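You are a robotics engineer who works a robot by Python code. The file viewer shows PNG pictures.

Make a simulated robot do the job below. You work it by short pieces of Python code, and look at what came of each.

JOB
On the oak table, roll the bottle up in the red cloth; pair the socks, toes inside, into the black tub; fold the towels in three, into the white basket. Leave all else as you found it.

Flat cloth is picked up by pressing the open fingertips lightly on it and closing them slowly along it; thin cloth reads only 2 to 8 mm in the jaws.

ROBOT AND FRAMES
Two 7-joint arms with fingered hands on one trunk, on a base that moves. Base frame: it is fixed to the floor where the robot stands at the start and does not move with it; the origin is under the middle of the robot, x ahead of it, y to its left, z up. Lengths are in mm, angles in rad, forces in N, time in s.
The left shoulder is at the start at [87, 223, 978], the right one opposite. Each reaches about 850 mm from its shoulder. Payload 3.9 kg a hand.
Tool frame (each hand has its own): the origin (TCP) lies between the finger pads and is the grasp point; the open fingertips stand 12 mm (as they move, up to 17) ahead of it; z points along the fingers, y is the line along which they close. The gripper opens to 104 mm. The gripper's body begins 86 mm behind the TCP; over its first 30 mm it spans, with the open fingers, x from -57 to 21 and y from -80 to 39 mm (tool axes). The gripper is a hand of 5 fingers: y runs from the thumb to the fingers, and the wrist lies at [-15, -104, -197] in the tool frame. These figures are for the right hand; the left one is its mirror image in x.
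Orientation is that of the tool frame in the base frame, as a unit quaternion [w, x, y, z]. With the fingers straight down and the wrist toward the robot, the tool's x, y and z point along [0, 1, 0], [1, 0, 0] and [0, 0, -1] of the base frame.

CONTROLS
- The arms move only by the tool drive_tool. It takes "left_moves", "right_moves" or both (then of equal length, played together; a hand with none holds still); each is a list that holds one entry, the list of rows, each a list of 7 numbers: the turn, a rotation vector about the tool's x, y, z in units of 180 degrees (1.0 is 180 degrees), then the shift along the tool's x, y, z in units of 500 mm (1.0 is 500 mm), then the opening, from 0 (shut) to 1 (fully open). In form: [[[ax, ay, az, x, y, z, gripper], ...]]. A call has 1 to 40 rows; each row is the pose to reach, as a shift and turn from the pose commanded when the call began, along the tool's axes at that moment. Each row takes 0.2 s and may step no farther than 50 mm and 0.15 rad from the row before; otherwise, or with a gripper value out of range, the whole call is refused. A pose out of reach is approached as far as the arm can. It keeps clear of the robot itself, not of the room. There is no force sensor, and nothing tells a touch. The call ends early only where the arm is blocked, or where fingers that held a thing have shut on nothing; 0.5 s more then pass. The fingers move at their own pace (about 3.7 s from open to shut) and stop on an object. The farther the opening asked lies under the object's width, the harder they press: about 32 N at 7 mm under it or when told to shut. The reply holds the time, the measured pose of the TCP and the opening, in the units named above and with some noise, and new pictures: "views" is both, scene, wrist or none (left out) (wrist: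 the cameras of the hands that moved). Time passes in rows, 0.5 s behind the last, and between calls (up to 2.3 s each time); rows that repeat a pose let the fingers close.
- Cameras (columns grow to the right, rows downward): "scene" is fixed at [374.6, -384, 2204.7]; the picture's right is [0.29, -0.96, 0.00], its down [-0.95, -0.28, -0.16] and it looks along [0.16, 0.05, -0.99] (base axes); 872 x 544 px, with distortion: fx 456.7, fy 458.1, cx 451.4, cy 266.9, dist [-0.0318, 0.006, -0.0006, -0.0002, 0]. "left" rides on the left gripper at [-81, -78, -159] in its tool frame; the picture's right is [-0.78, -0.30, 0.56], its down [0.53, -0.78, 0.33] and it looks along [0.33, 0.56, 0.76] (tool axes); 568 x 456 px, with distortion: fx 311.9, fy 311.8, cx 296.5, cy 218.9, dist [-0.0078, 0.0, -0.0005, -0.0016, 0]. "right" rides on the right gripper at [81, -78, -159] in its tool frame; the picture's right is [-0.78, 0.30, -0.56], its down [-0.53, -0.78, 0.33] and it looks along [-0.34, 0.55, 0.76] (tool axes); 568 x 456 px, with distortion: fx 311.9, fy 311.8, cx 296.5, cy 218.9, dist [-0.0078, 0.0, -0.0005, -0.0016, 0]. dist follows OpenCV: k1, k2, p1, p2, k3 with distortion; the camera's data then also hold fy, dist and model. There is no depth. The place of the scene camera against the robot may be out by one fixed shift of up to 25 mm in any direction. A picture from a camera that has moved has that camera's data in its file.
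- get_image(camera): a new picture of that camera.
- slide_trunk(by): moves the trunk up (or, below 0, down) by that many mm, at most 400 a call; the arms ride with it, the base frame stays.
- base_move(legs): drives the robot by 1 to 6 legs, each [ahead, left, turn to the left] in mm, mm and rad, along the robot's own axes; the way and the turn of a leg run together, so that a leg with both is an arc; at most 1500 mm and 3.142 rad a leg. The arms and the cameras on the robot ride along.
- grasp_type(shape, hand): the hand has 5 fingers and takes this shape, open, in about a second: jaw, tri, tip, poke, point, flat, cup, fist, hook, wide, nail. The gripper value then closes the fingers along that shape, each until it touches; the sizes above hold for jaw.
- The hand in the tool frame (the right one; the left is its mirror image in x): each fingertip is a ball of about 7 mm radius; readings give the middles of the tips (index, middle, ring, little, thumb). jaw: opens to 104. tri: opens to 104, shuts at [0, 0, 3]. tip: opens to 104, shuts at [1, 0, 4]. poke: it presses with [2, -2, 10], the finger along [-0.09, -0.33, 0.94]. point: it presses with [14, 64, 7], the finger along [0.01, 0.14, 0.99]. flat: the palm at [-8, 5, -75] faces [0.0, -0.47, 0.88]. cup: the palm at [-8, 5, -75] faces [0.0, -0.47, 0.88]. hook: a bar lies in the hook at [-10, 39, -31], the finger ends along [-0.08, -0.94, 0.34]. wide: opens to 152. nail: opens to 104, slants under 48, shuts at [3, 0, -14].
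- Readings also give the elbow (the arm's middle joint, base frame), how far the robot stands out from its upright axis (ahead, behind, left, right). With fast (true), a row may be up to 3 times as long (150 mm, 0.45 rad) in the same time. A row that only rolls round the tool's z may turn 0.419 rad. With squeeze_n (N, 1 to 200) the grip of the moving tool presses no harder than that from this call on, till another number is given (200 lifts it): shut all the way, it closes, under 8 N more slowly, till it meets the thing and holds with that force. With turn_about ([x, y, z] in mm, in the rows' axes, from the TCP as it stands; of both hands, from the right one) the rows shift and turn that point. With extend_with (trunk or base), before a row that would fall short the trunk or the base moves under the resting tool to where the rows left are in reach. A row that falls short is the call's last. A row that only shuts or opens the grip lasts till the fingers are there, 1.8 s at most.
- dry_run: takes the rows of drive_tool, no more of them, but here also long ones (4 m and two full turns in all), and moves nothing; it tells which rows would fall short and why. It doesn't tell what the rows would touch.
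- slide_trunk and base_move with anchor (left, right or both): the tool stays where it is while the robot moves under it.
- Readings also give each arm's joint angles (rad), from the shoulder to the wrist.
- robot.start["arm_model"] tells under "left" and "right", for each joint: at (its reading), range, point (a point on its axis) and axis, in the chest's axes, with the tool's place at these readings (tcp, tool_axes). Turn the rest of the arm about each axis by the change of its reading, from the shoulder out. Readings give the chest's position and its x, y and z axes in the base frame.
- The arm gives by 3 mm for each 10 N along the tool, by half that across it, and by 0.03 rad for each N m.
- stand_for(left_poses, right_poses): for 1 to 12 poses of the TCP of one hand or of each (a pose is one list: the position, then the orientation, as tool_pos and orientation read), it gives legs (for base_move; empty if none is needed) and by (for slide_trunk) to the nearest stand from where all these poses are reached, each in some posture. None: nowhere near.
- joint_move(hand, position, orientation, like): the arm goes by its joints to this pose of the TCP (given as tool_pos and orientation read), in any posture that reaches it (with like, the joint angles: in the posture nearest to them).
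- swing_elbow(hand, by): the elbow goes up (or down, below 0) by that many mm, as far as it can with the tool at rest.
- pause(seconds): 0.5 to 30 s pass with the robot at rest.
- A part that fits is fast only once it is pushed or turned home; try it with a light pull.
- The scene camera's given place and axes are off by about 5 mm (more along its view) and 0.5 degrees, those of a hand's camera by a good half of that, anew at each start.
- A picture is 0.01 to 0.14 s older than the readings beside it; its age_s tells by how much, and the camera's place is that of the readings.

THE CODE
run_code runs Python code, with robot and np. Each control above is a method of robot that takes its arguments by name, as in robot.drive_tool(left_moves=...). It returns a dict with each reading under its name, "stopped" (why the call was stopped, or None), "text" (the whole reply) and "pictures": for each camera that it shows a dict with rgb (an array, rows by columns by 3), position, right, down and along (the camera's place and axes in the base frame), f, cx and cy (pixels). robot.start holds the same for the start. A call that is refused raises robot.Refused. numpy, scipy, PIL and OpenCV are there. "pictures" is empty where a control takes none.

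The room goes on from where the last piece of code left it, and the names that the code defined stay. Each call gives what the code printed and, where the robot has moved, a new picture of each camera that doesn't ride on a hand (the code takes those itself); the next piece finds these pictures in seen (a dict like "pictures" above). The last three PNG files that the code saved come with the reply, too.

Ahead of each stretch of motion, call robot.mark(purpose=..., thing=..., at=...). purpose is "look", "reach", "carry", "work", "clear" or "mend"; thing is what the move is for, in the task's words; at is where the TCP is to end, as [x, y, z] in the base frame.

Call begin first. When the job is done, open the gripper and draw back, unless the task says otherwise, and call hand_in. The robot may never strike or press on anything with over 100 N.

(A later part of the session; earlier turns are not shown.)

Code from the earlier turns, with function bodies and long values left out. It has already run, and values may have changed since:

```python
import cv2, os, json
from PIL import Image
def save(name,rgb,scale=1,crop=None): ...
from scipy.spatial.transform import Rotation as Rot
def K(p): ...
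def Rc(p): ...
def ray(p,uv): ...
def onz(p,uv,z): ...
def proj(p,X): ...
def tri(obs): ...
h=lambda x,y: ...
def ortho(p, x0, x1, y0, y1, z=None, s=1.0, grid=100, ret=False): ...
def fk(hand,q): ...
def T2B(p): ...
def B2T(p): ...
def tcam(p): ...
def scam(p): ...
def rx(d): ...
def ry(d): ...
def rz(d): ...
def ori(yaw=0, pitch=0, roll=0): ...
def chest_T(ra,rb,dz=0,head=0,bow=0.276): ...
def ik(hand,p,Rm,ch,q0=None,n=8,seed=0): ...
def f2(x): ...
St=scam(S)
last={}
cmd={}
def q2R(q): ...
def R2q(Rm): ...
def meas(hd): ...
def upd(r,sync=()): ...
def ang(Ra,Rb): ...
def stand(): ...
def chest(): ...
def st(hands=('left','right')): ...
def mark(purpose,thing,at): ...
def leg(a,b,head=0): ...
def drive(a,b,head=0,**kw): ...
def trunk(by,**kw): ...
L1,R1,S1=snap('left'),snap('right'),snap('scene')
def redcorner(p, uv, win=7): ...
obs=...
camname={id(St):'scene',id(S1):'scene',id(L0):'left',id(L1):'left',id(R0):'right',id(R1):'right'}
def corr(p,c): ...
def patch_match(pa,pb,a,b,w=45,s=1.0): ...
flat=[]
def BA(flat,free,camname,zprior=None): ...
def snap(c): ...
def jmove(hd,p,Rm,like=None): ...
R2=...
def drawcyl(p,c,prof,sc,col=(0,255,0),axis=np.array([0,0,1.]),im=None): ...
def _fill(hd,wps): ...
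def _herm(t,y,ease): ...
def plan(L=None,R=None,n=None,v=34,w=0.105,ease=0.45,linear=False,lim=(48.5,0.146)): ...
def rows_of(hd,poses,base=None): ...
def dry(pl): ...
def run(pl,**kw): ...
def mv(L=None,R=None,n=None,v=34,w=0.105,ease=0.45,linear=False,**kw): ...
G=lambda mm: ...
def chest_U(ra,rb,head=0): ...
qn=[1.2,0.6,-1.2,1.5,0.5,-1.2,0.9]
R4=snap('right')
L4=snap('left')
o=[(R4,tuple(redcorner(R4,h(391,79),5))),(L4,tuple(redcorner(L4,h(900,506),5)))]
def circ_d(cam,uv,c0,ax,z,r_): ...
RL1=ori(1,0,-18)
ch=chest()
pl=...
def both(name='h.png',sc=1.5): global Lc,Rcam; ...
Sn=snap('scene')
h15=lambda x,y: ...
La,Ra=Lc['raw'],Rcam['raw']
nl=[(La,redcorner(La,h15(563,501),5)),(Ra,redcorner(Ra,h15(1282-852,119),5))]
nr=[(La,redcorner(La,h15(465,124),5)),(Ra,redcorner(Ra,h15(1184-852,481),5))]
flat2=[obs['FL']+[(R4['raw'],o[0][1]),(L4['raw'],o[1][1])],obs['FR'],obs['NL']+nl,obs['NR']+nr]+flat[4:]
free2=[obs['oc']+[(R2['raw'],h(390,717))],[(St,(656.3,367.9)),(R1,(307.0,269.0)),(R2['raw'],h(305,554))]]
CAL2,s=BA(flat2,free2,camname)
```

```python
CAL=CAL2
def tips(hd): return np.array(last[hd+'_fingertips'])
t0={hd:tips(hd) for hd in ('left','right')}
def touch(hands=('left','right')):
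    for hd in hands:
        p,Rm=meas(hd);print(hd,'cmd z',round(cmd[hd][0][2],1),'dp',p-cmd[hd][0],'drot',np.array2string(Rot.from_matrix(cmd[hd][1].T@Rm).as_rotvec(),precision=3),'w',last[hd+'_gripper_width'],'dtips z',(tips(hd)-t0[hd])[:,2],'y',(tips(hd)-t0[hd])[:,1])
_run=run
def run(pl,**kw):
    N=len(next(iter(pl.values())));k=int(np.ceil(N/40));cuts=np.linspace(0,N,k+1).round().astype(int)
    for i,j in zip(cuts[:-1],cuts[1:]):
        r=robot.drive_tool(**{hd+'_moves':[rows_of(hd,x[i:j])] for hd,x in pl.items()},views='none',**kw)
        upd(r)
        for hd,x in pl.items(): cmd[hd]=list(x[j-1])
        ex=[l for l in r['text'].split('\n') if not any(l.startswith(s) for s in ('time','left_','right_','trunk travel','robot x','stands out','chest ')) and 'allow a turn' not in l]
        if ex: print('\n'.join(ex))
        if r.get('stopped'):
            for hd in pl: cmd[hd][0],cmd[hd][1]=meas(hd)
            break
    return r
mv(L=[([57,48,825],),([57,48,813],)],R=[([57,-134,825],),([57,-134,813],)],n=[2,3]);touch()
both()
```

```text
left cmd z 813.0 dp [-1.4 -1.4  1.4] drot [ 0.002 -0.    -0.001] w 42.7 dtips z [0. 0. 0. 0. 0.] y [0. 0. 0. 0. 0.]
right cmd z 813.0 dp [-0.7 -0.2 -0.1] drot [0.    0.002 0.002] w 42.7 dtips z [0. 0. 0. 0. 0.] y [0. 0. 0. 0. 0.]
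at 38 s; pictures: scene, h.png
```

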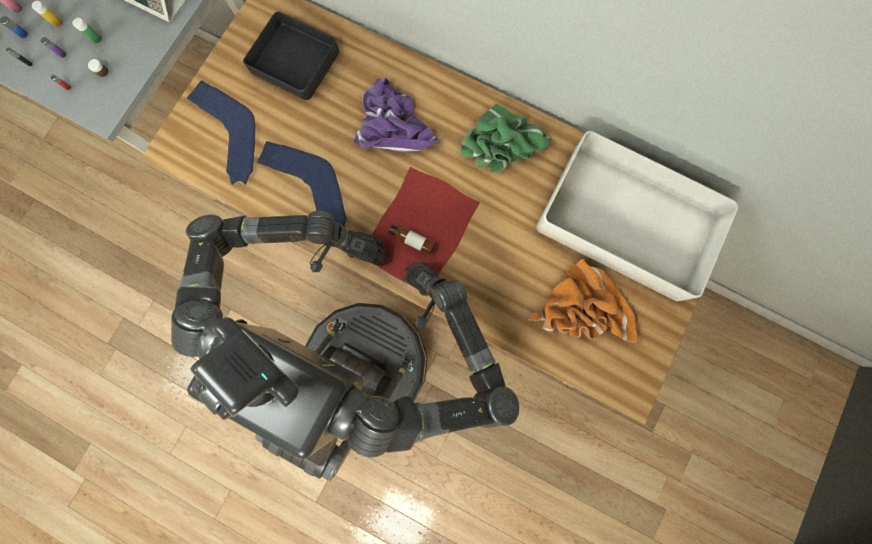

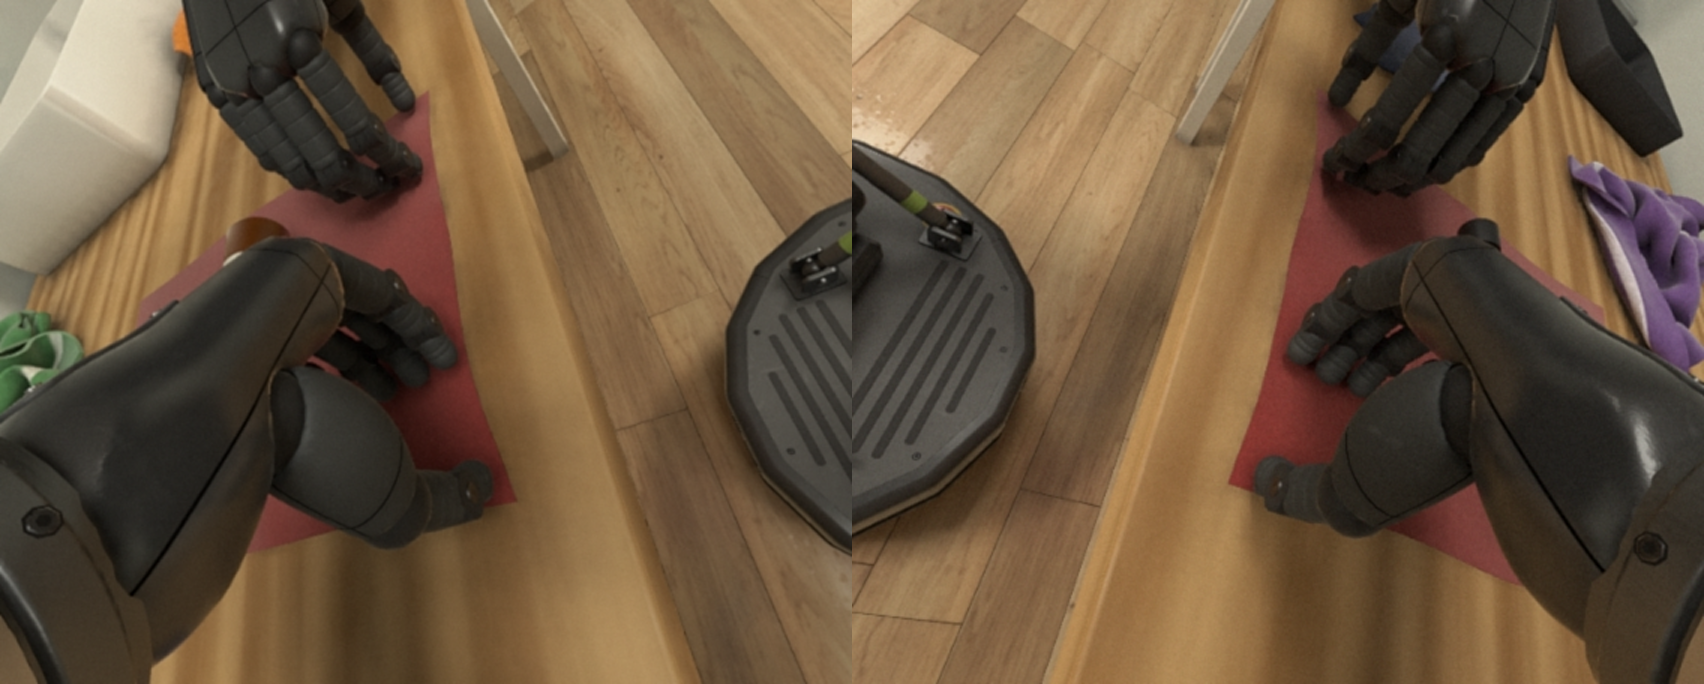

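```python
def resync(hands=('left','right')):
    for hd in hands:
        p,Rm=meas(hd);cmd[hd][0]=p;cmd[hd][1]=Rm
resync()
mv(L=[([57,48,809],ori(-80))],R=[([57,-134,809],ori(80))],n=[2]);touch()
```

```text
left cmd z 809.0 dp [-0.2 -0.9  3.3] drot [-0.004  0.002 -0.001] w 42.8 dtips z [0. 0. 0. 0. 0.] y [0. 0. 0. 0. 0.]
right cmd z 809.0 dp [-0.6  0.   3.4] drot [-0.004  0.001  0.002] w 42.8 dtips z [-0.3  0.   0.   0.   0. ] y [-0.1  0.   0.   0.   0. ]
at 38 s; pictures: scene
```

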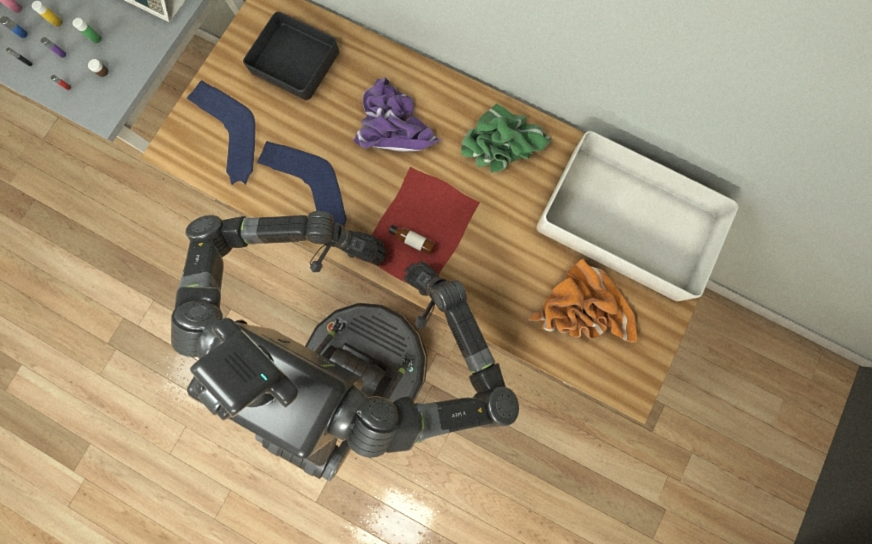

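```python
def tilt(Rm,d): return Rm@rx(d)
RR_,RL_=tilt(ori(80),-1.2),tilt(ori(-80),-1.2)
yR,yL=ori(80)[:,1],ori(-80)[:,1]
pR,pL=np.array([57,-134,810.5]),np.array([57,48,810.5])
mv(L=[(pL,RL_,G(42)),(pL+yL*18,RL_,G(4)),(None,None,0)],R=[(pR,RR_,G(42)),(pR+yR*18,RR_,G(4)),(None,None,0)],n=[1,11,1],linear=True,squeeze_n=200);touch()
print(tips('left'),tips('right'))
both()
```

```text
left cmd z 810.5 dp [-0.1 -0.6  1.7] drot [-0.001 -0.002 -0.001] w 0.0 dtips z [-0.4 -1.1  1.3  0.1  0.1] y [-25.3 -27.6 -29.4 -29.9  28.2]
right cmd z 810.5 dp [0.  0.3 1.6] drot [-0.005  0.003 -0.001] w 2.7 dtips z [-0.1 -1.9  0.  -0.6 -4.3] y [-20.5 -19.6 -26.1 -24.4  32.3]
[[ -7.    2.3   3.4]
 [ 10.6   0.    3.6]
 [ 27.3   0.3   1.1]
 [ 41.8   1.1 -11.8]
 [  1.4  -0.1   3. ]] [[  7.6   7.9   4. ]
 [-12.6   8.5   2.8]
 [-26.8   3.3   0.2]
 [-43.3   6.4 -12.4]
 [ -0.5   3.4  -1.6]]
at 43 s; pictures: scene, h.png
```

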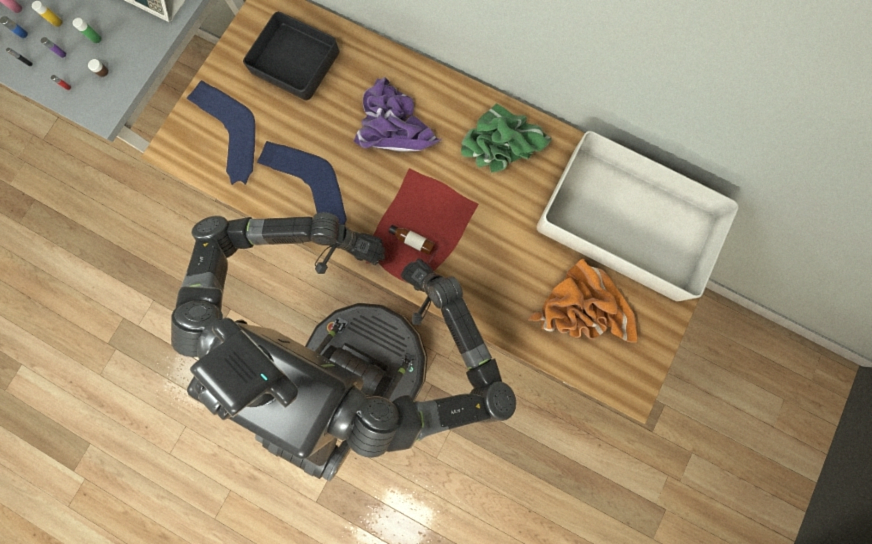

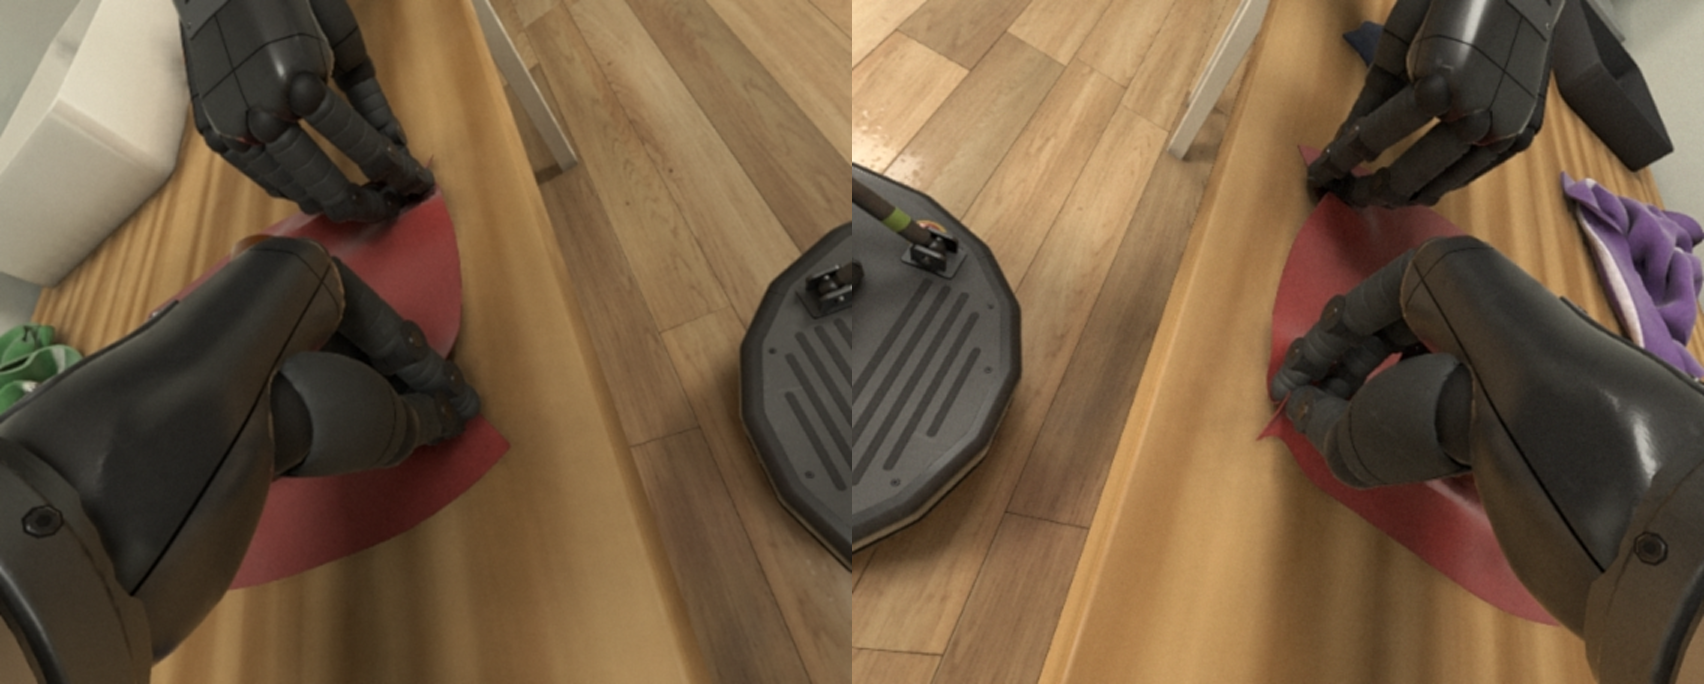

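```python
def zoom(cam,X,half=60,sc=6,gam=0.7):
    u,v=proj(cam,X)[0];u=int(np.clip(u,half,cam['rgb'].shape[1]-half));v=int(np.clip(v,half,cam['rgb'].shape[0]-half))
    a=cv2.resize(cam['rgb'][v-half:v+half,u-half:u+half],None,fx=sc,fy=sc,interpolation=cv2.INTER_CUBIC)
    return (255*(a/255.)**gam).astype(np.uint8)
def tipviews(name='z.png',half=60,sc=5):
    pl_,pr_=meas('left')[0],meas('right')[0]
    Image.fromarray(np.vstack([np.hstack([zoom(Lc,pl_,half,sc),zoom(Rcam,pr_,half,sc)]),np.hstack([zoom(Rcam,pl_,half,sc),zoom(Lc,pr_,half,sc)])])).save(name)
tipviews()
Sn=snap('scene');Image.fromarray(ortho(Sn,-20,450,-280,200,z=802,s=2,grid=50)).save('o.png')
```

```text
at 45 s; pictures: z.png, o.png
```

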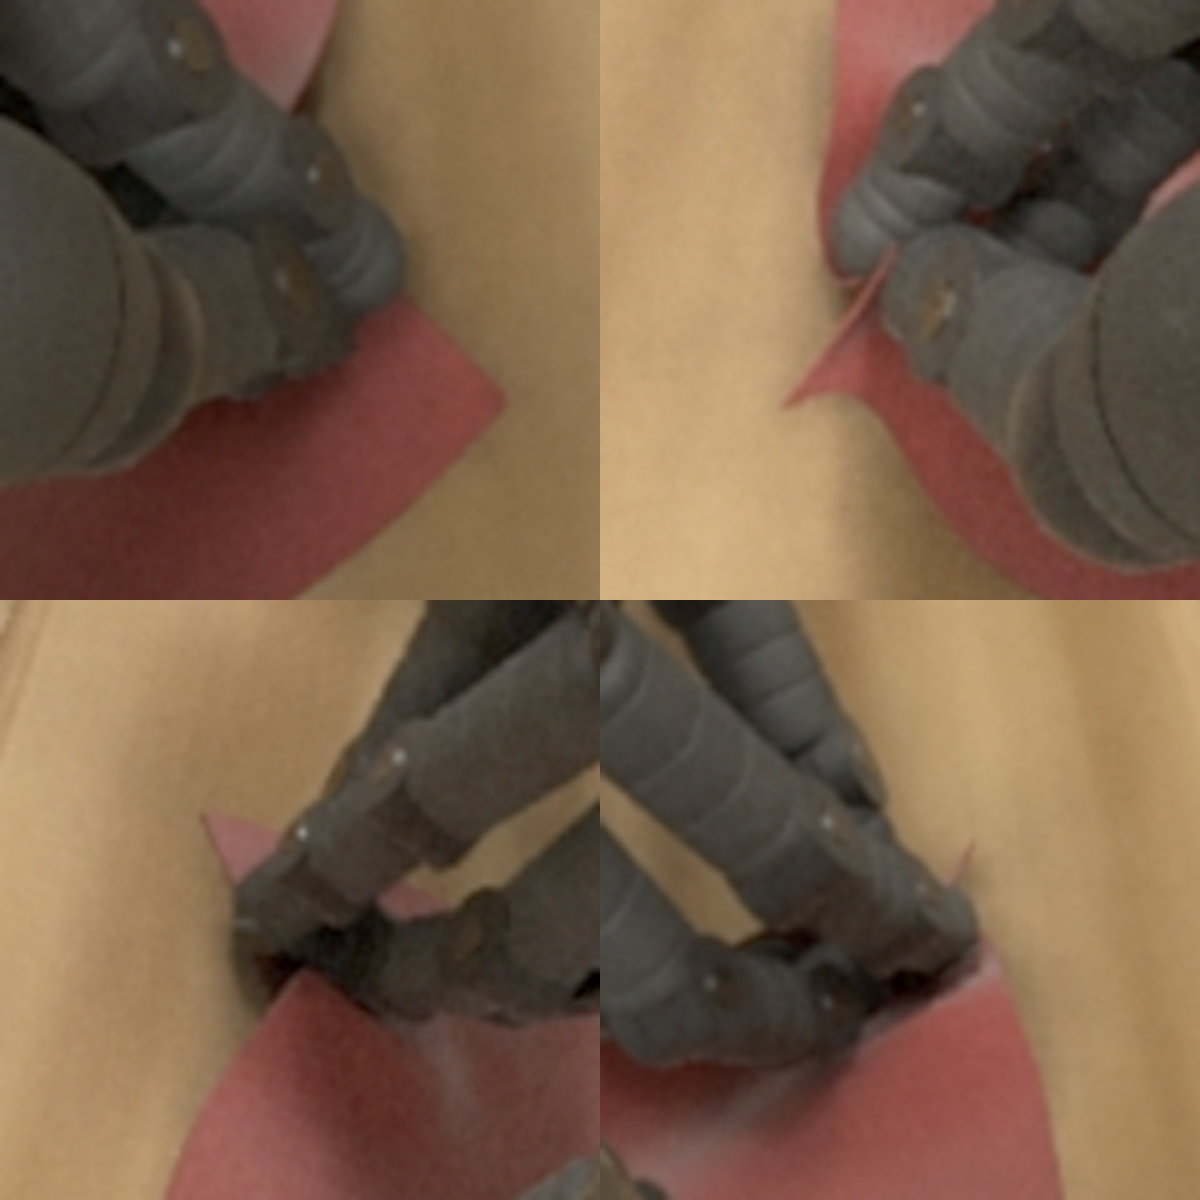

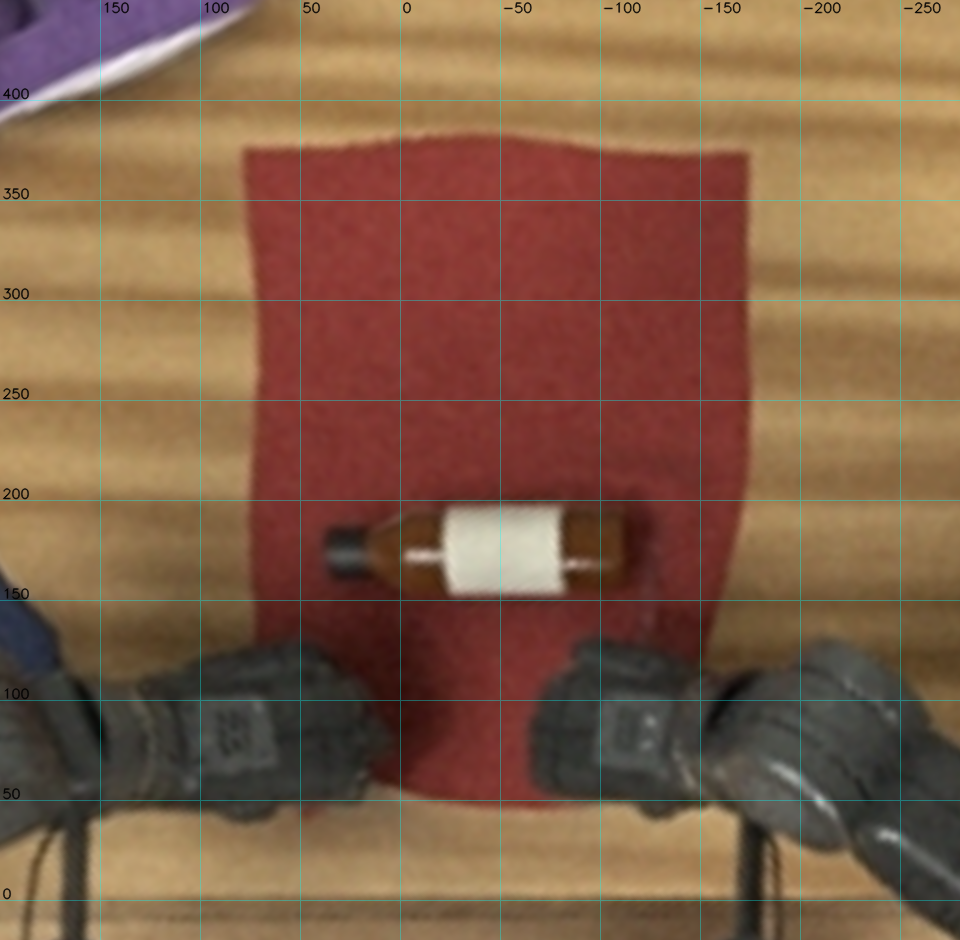

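```python
mark('work','red cloth',[216,-116,845])
bL,bR=cmd['left'][0][1],cmd['right'][0][1];print(bL,bR)
mv(L=[([70,bL,840],)],R=[([70,bR,840],)],v=10);touch()
both();tipviews()
```

```text
30.27346044578026 -116.27346044578026
left cmd z 840.0 dp [-0.1 -0.   0.2] drot [-0.003 -0.002 -0.001] w 0.0 dtips z [ 0.7 -0.3  0.   0.4  0.5] y [-22.3 -24.5 -26.  -26.9  24.5]
right cmd z 840.0 dp [ 0.   0.2 -0.3] drot [-0.003  0.002 -0.001] w 2.7 dtips z [-0.1 -1.9  0.  -0.6 -4.3] y [-20.5 -19.6 -26.1 -24.4  32.3]
at 46 s; pictures: scene, h.png, z.png
```

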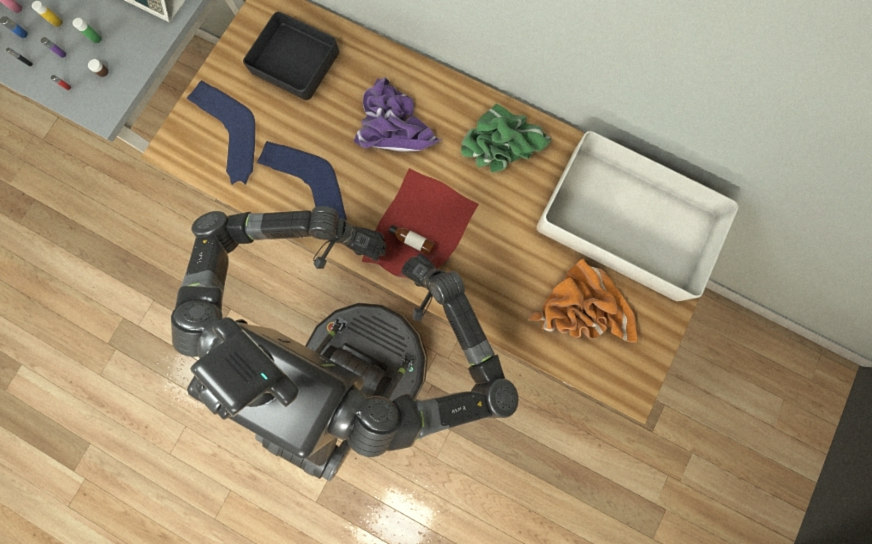

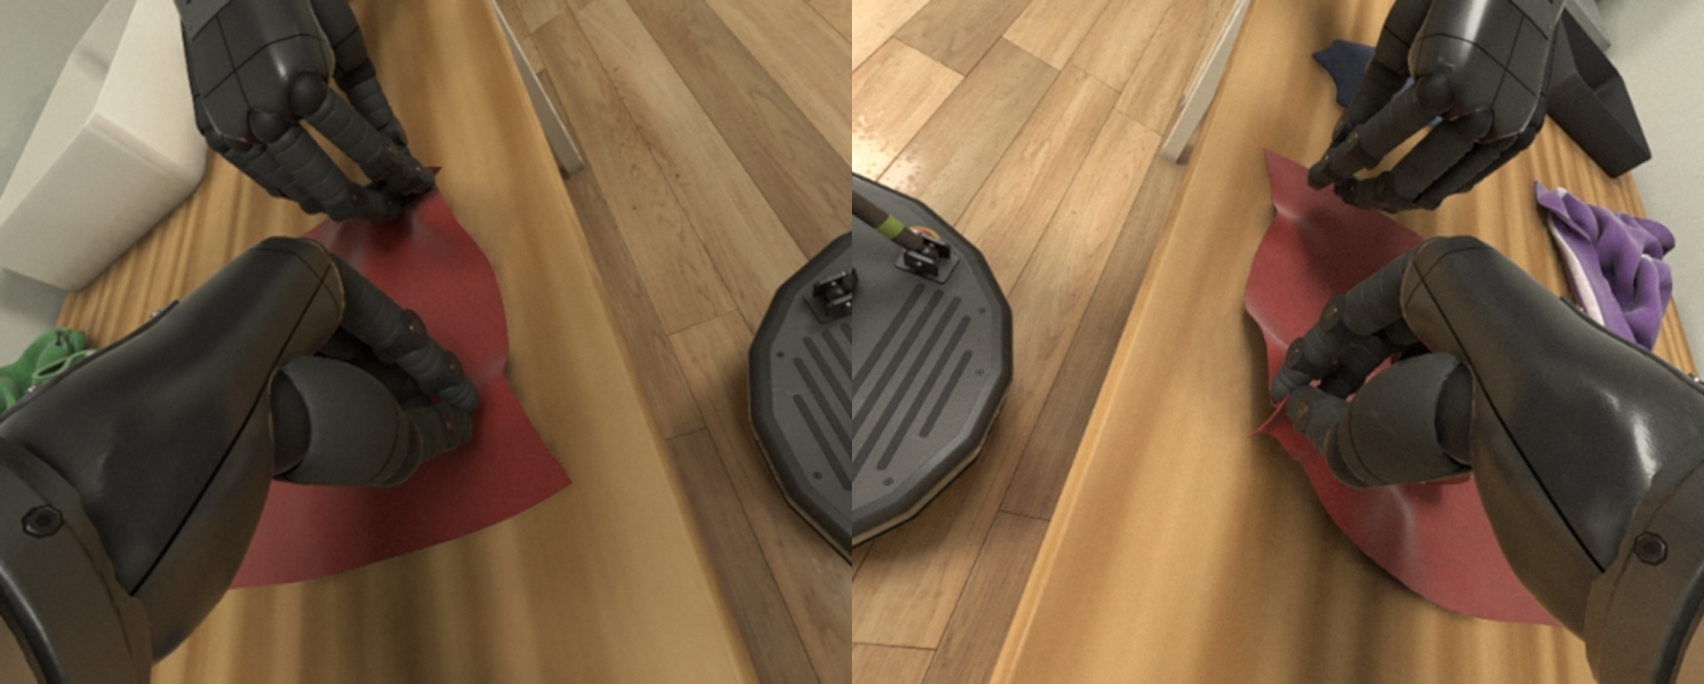

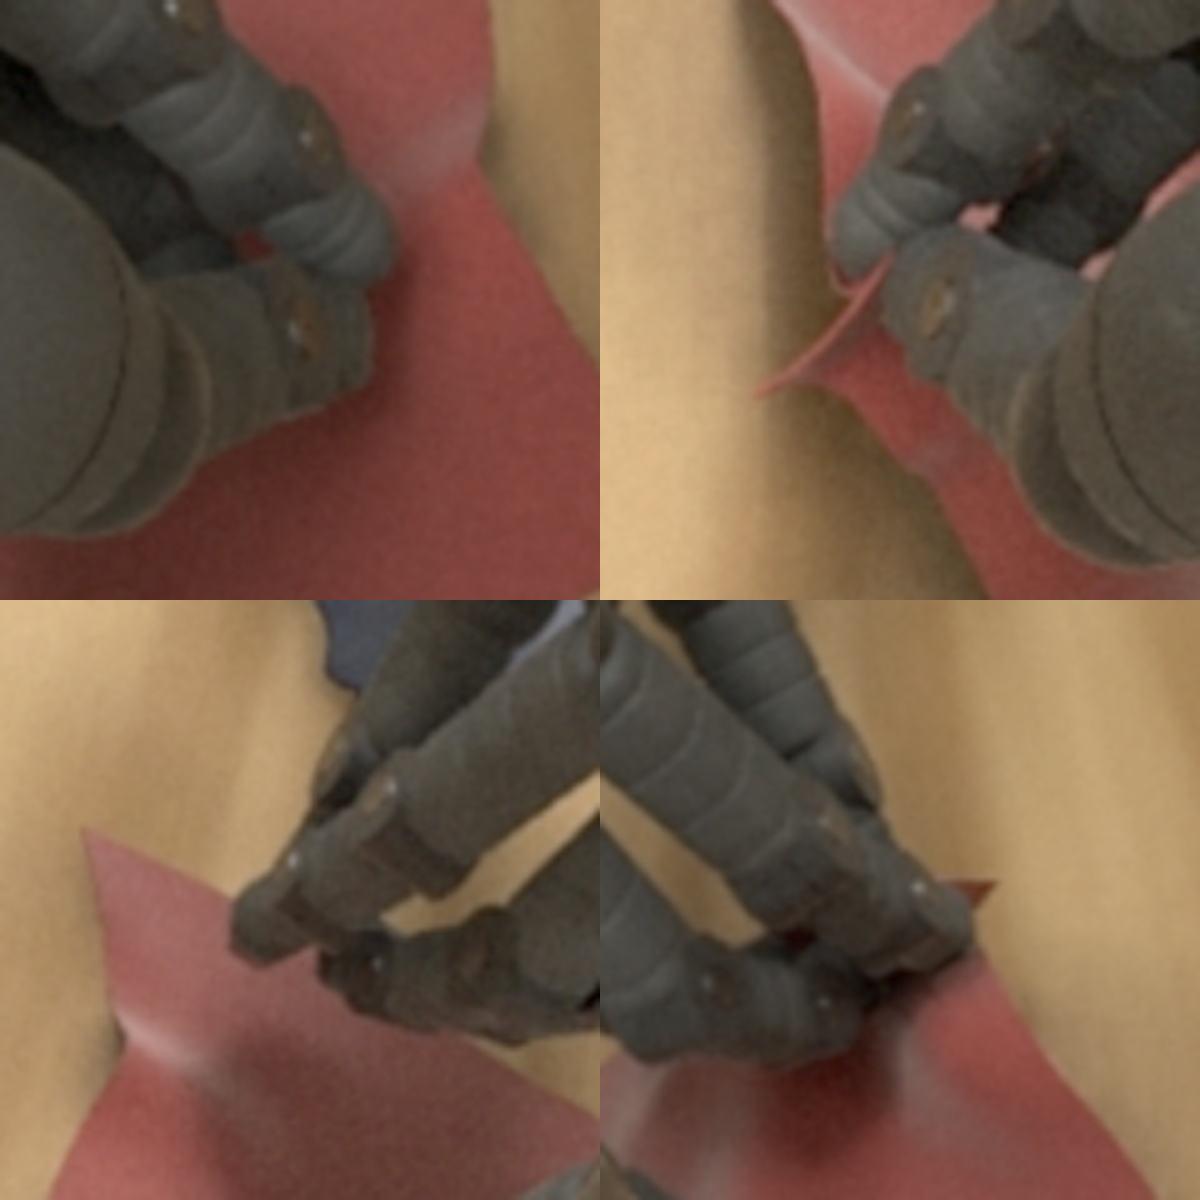

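```python
Image.fromarray(np.hstack([ortho(x,0,180,-80,130,z=803,s=3.5,grid=20) for x in (Lc,Rcam)])).save('o.png')
print(tri([(Lc,h15(572,483)),(Rcam,h15(1265-852,149))]),tri([(Lc,h15(505,375)),(Rcam,h15(1274-852,205))]))
```

```text
(array([ 40.3,  60.7, 803.6]), [0.8, 0.8]) (array([ 52.4,   9.9, 814.5]), [0.7, 0.7])
at 46 s; pictures: o.png
```

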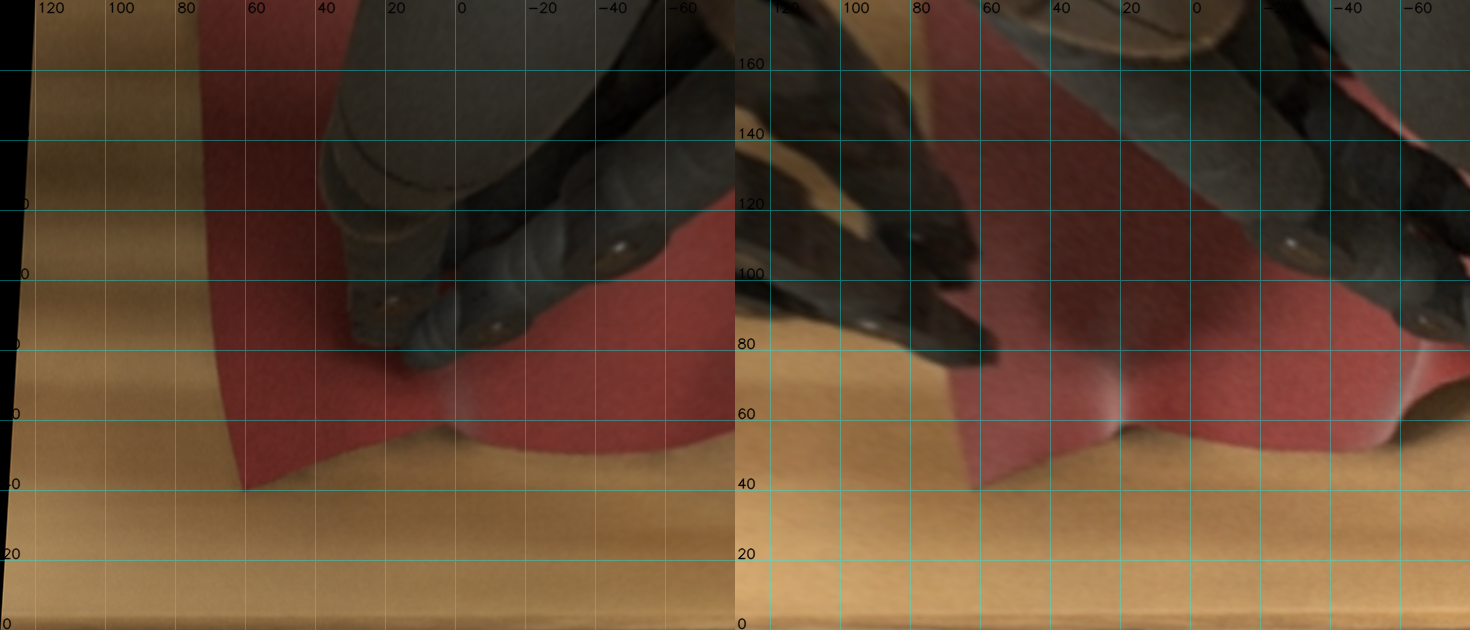

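```python
mark('mend','red cloth',[66,14,810])
RL_=tilt(ori(-84),-2.0);yL=ori(-84)[:,1];pL=np.array([66,21,810.0])
mv(L=[([66,22,832],RL_,G(30)),([66,21,820],RL_,G(52)),(pL,RL_,G(52))],n=[6,5,3]);touch(['left'])
mv(L=[(pL+yL*7,RL_,G(4)),(None,None,0)],n=[14,1],linear=True);touch(['left']);print(tips('left'))
both();tipviews()
```

```text
left cmd z 810.0 dp [ 0.7 -0.3  3.5] drot [0.001 0.001 0.003] w 50.8 dtips z [ 0.2 -0.7  0.3 -0.3  0.5] y [ 5.8  5.6  3.1  4.3 -7.3]
left cmd z 810.0 dp [ 0.3 -1.1  2.1] drot [-0.005  0.002  0.003] w 4.9 dtips z [-0.1 -1.7  0.4 -0.6 -4.3] y [-15.9 -17.9 -23.7 -23.3  29.7]
[[ -6.   11.7   3.7]
 [ 11.5   9.7   3. ]
 [ 26.3   6.    0.2]
 [ 42.4   7.7 -12.5]
 [  1.7   1.4  -1.4]]
at 54 s; pictures: scene, h.png, z.png
```

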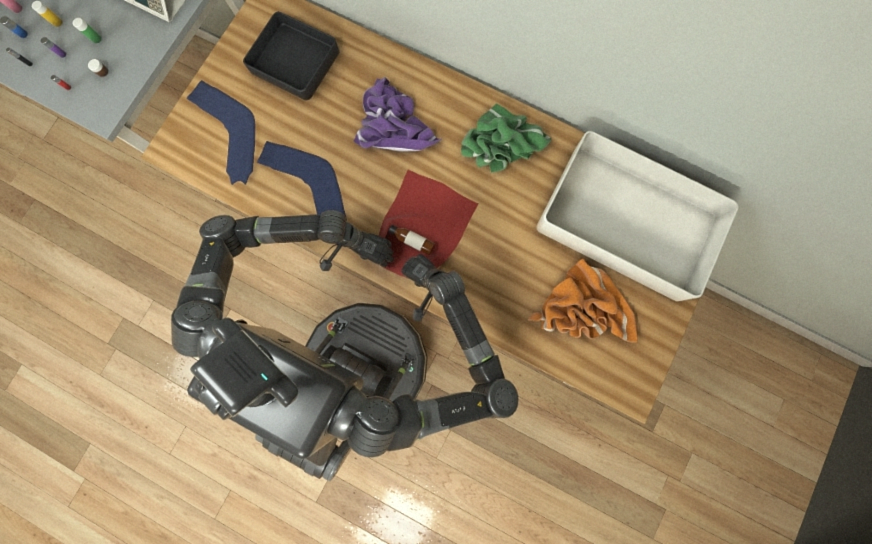

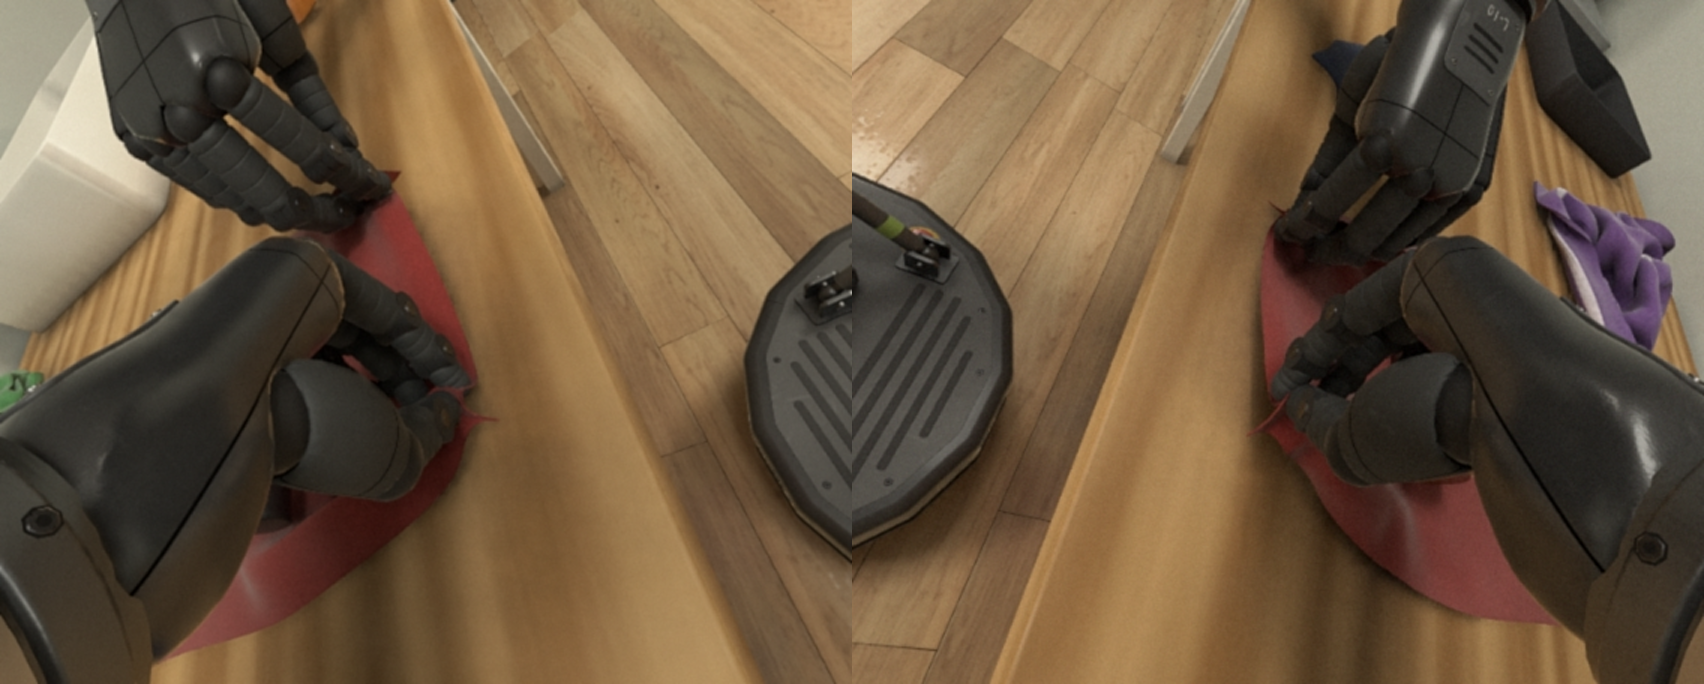

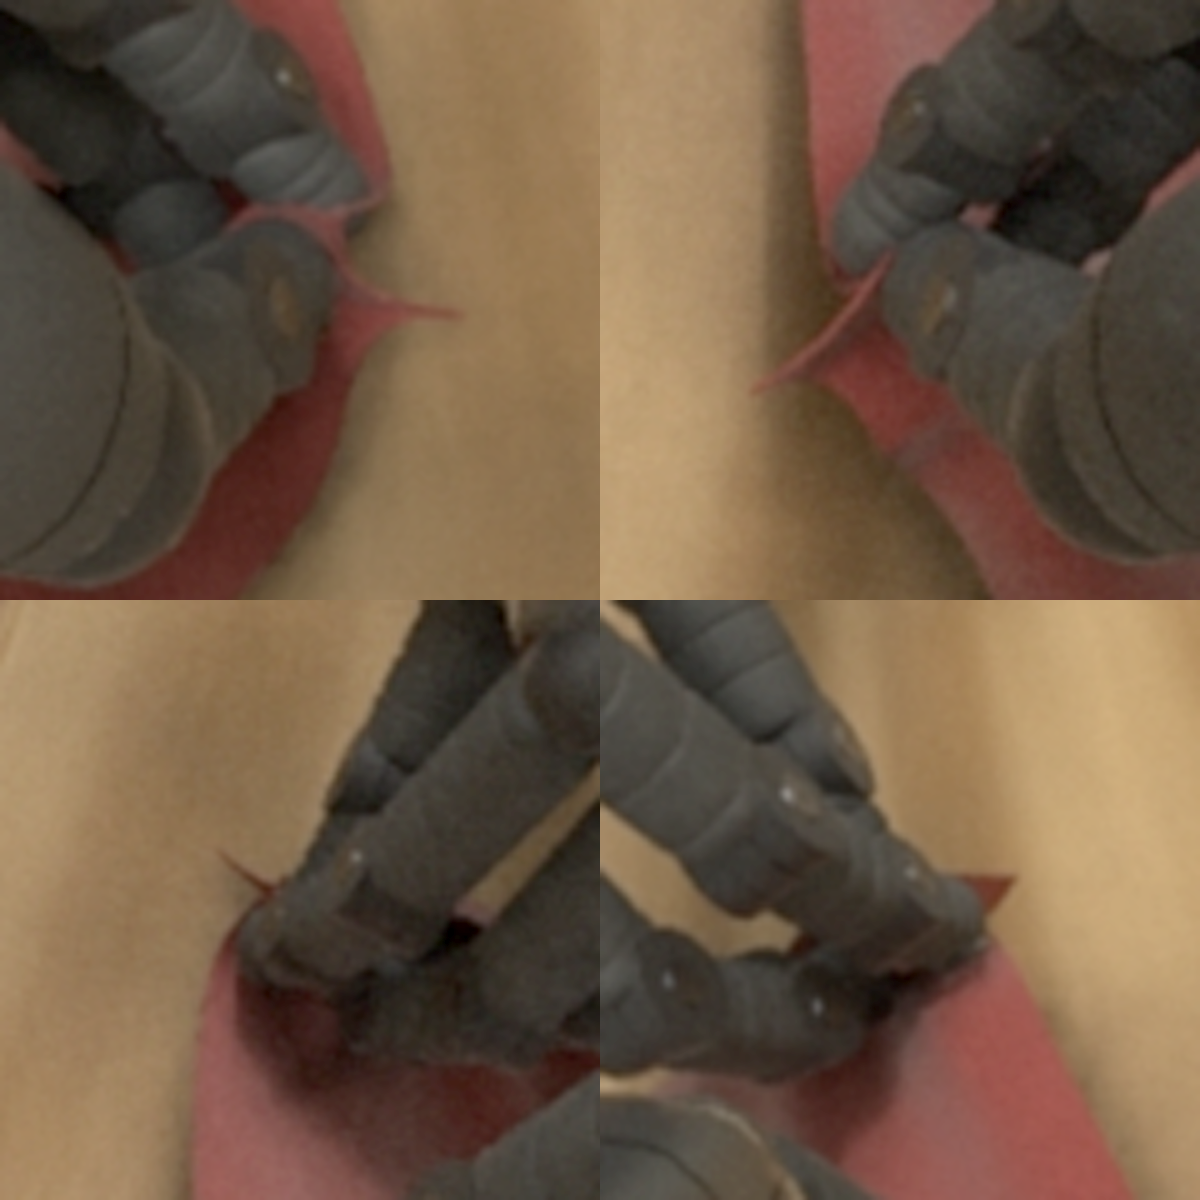

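```python
mark('work','red cloth',[213,-116,858])
bL=14;RLh,RRh=cmd['left'][1],cmd['right'][1]
mv(L=[([74,bL,840],),([104,bL,873],),([150,bL,892],ry(3)@RLh),([192,bL,880],ry(7)@RLh),([213,bL,858],ry(10)@RLh)],
   R=[([76,bR,848],),([104,bR,876],),([150,bR,896],ry(3)@RRh),([194,bR,883],ry(7)@RRh),([216,bR,858],ry(10)@RRh)],v=14);st()
both();tipviews()
Sn=snap('scene');Image.fromarray(ortho(Sn,-20,450,-280,200,z=822,s=2,grid=50)).save('o.png')
```

```text
left p [213.5  13.3 858.5] dp [ 0.5 -0.7  0.5] dR 0.007 w 2.4 q [ 1.08  0.3  -1.03  1.1   1.56 -1.3  -0.83] elb [  -6.9  292.3 1039. ]
right p [ 216.2 -116.5  858.3] dp [ 0.2 -0.2  0.3] dR 0.009 w 2.6 q [ 1.02  0.46 -0.92  1.19  1.54 -1.37 -0.84] elb [ -25.5 -364.7 1033. ]
t 58.4 stand [-301.01  -14.87    0.01] chest [-322.9  -12.8 1189.2] trunk [-304.0, 88.0]
at 58 s; pictures: scene, h.png, z.png, o.png
```

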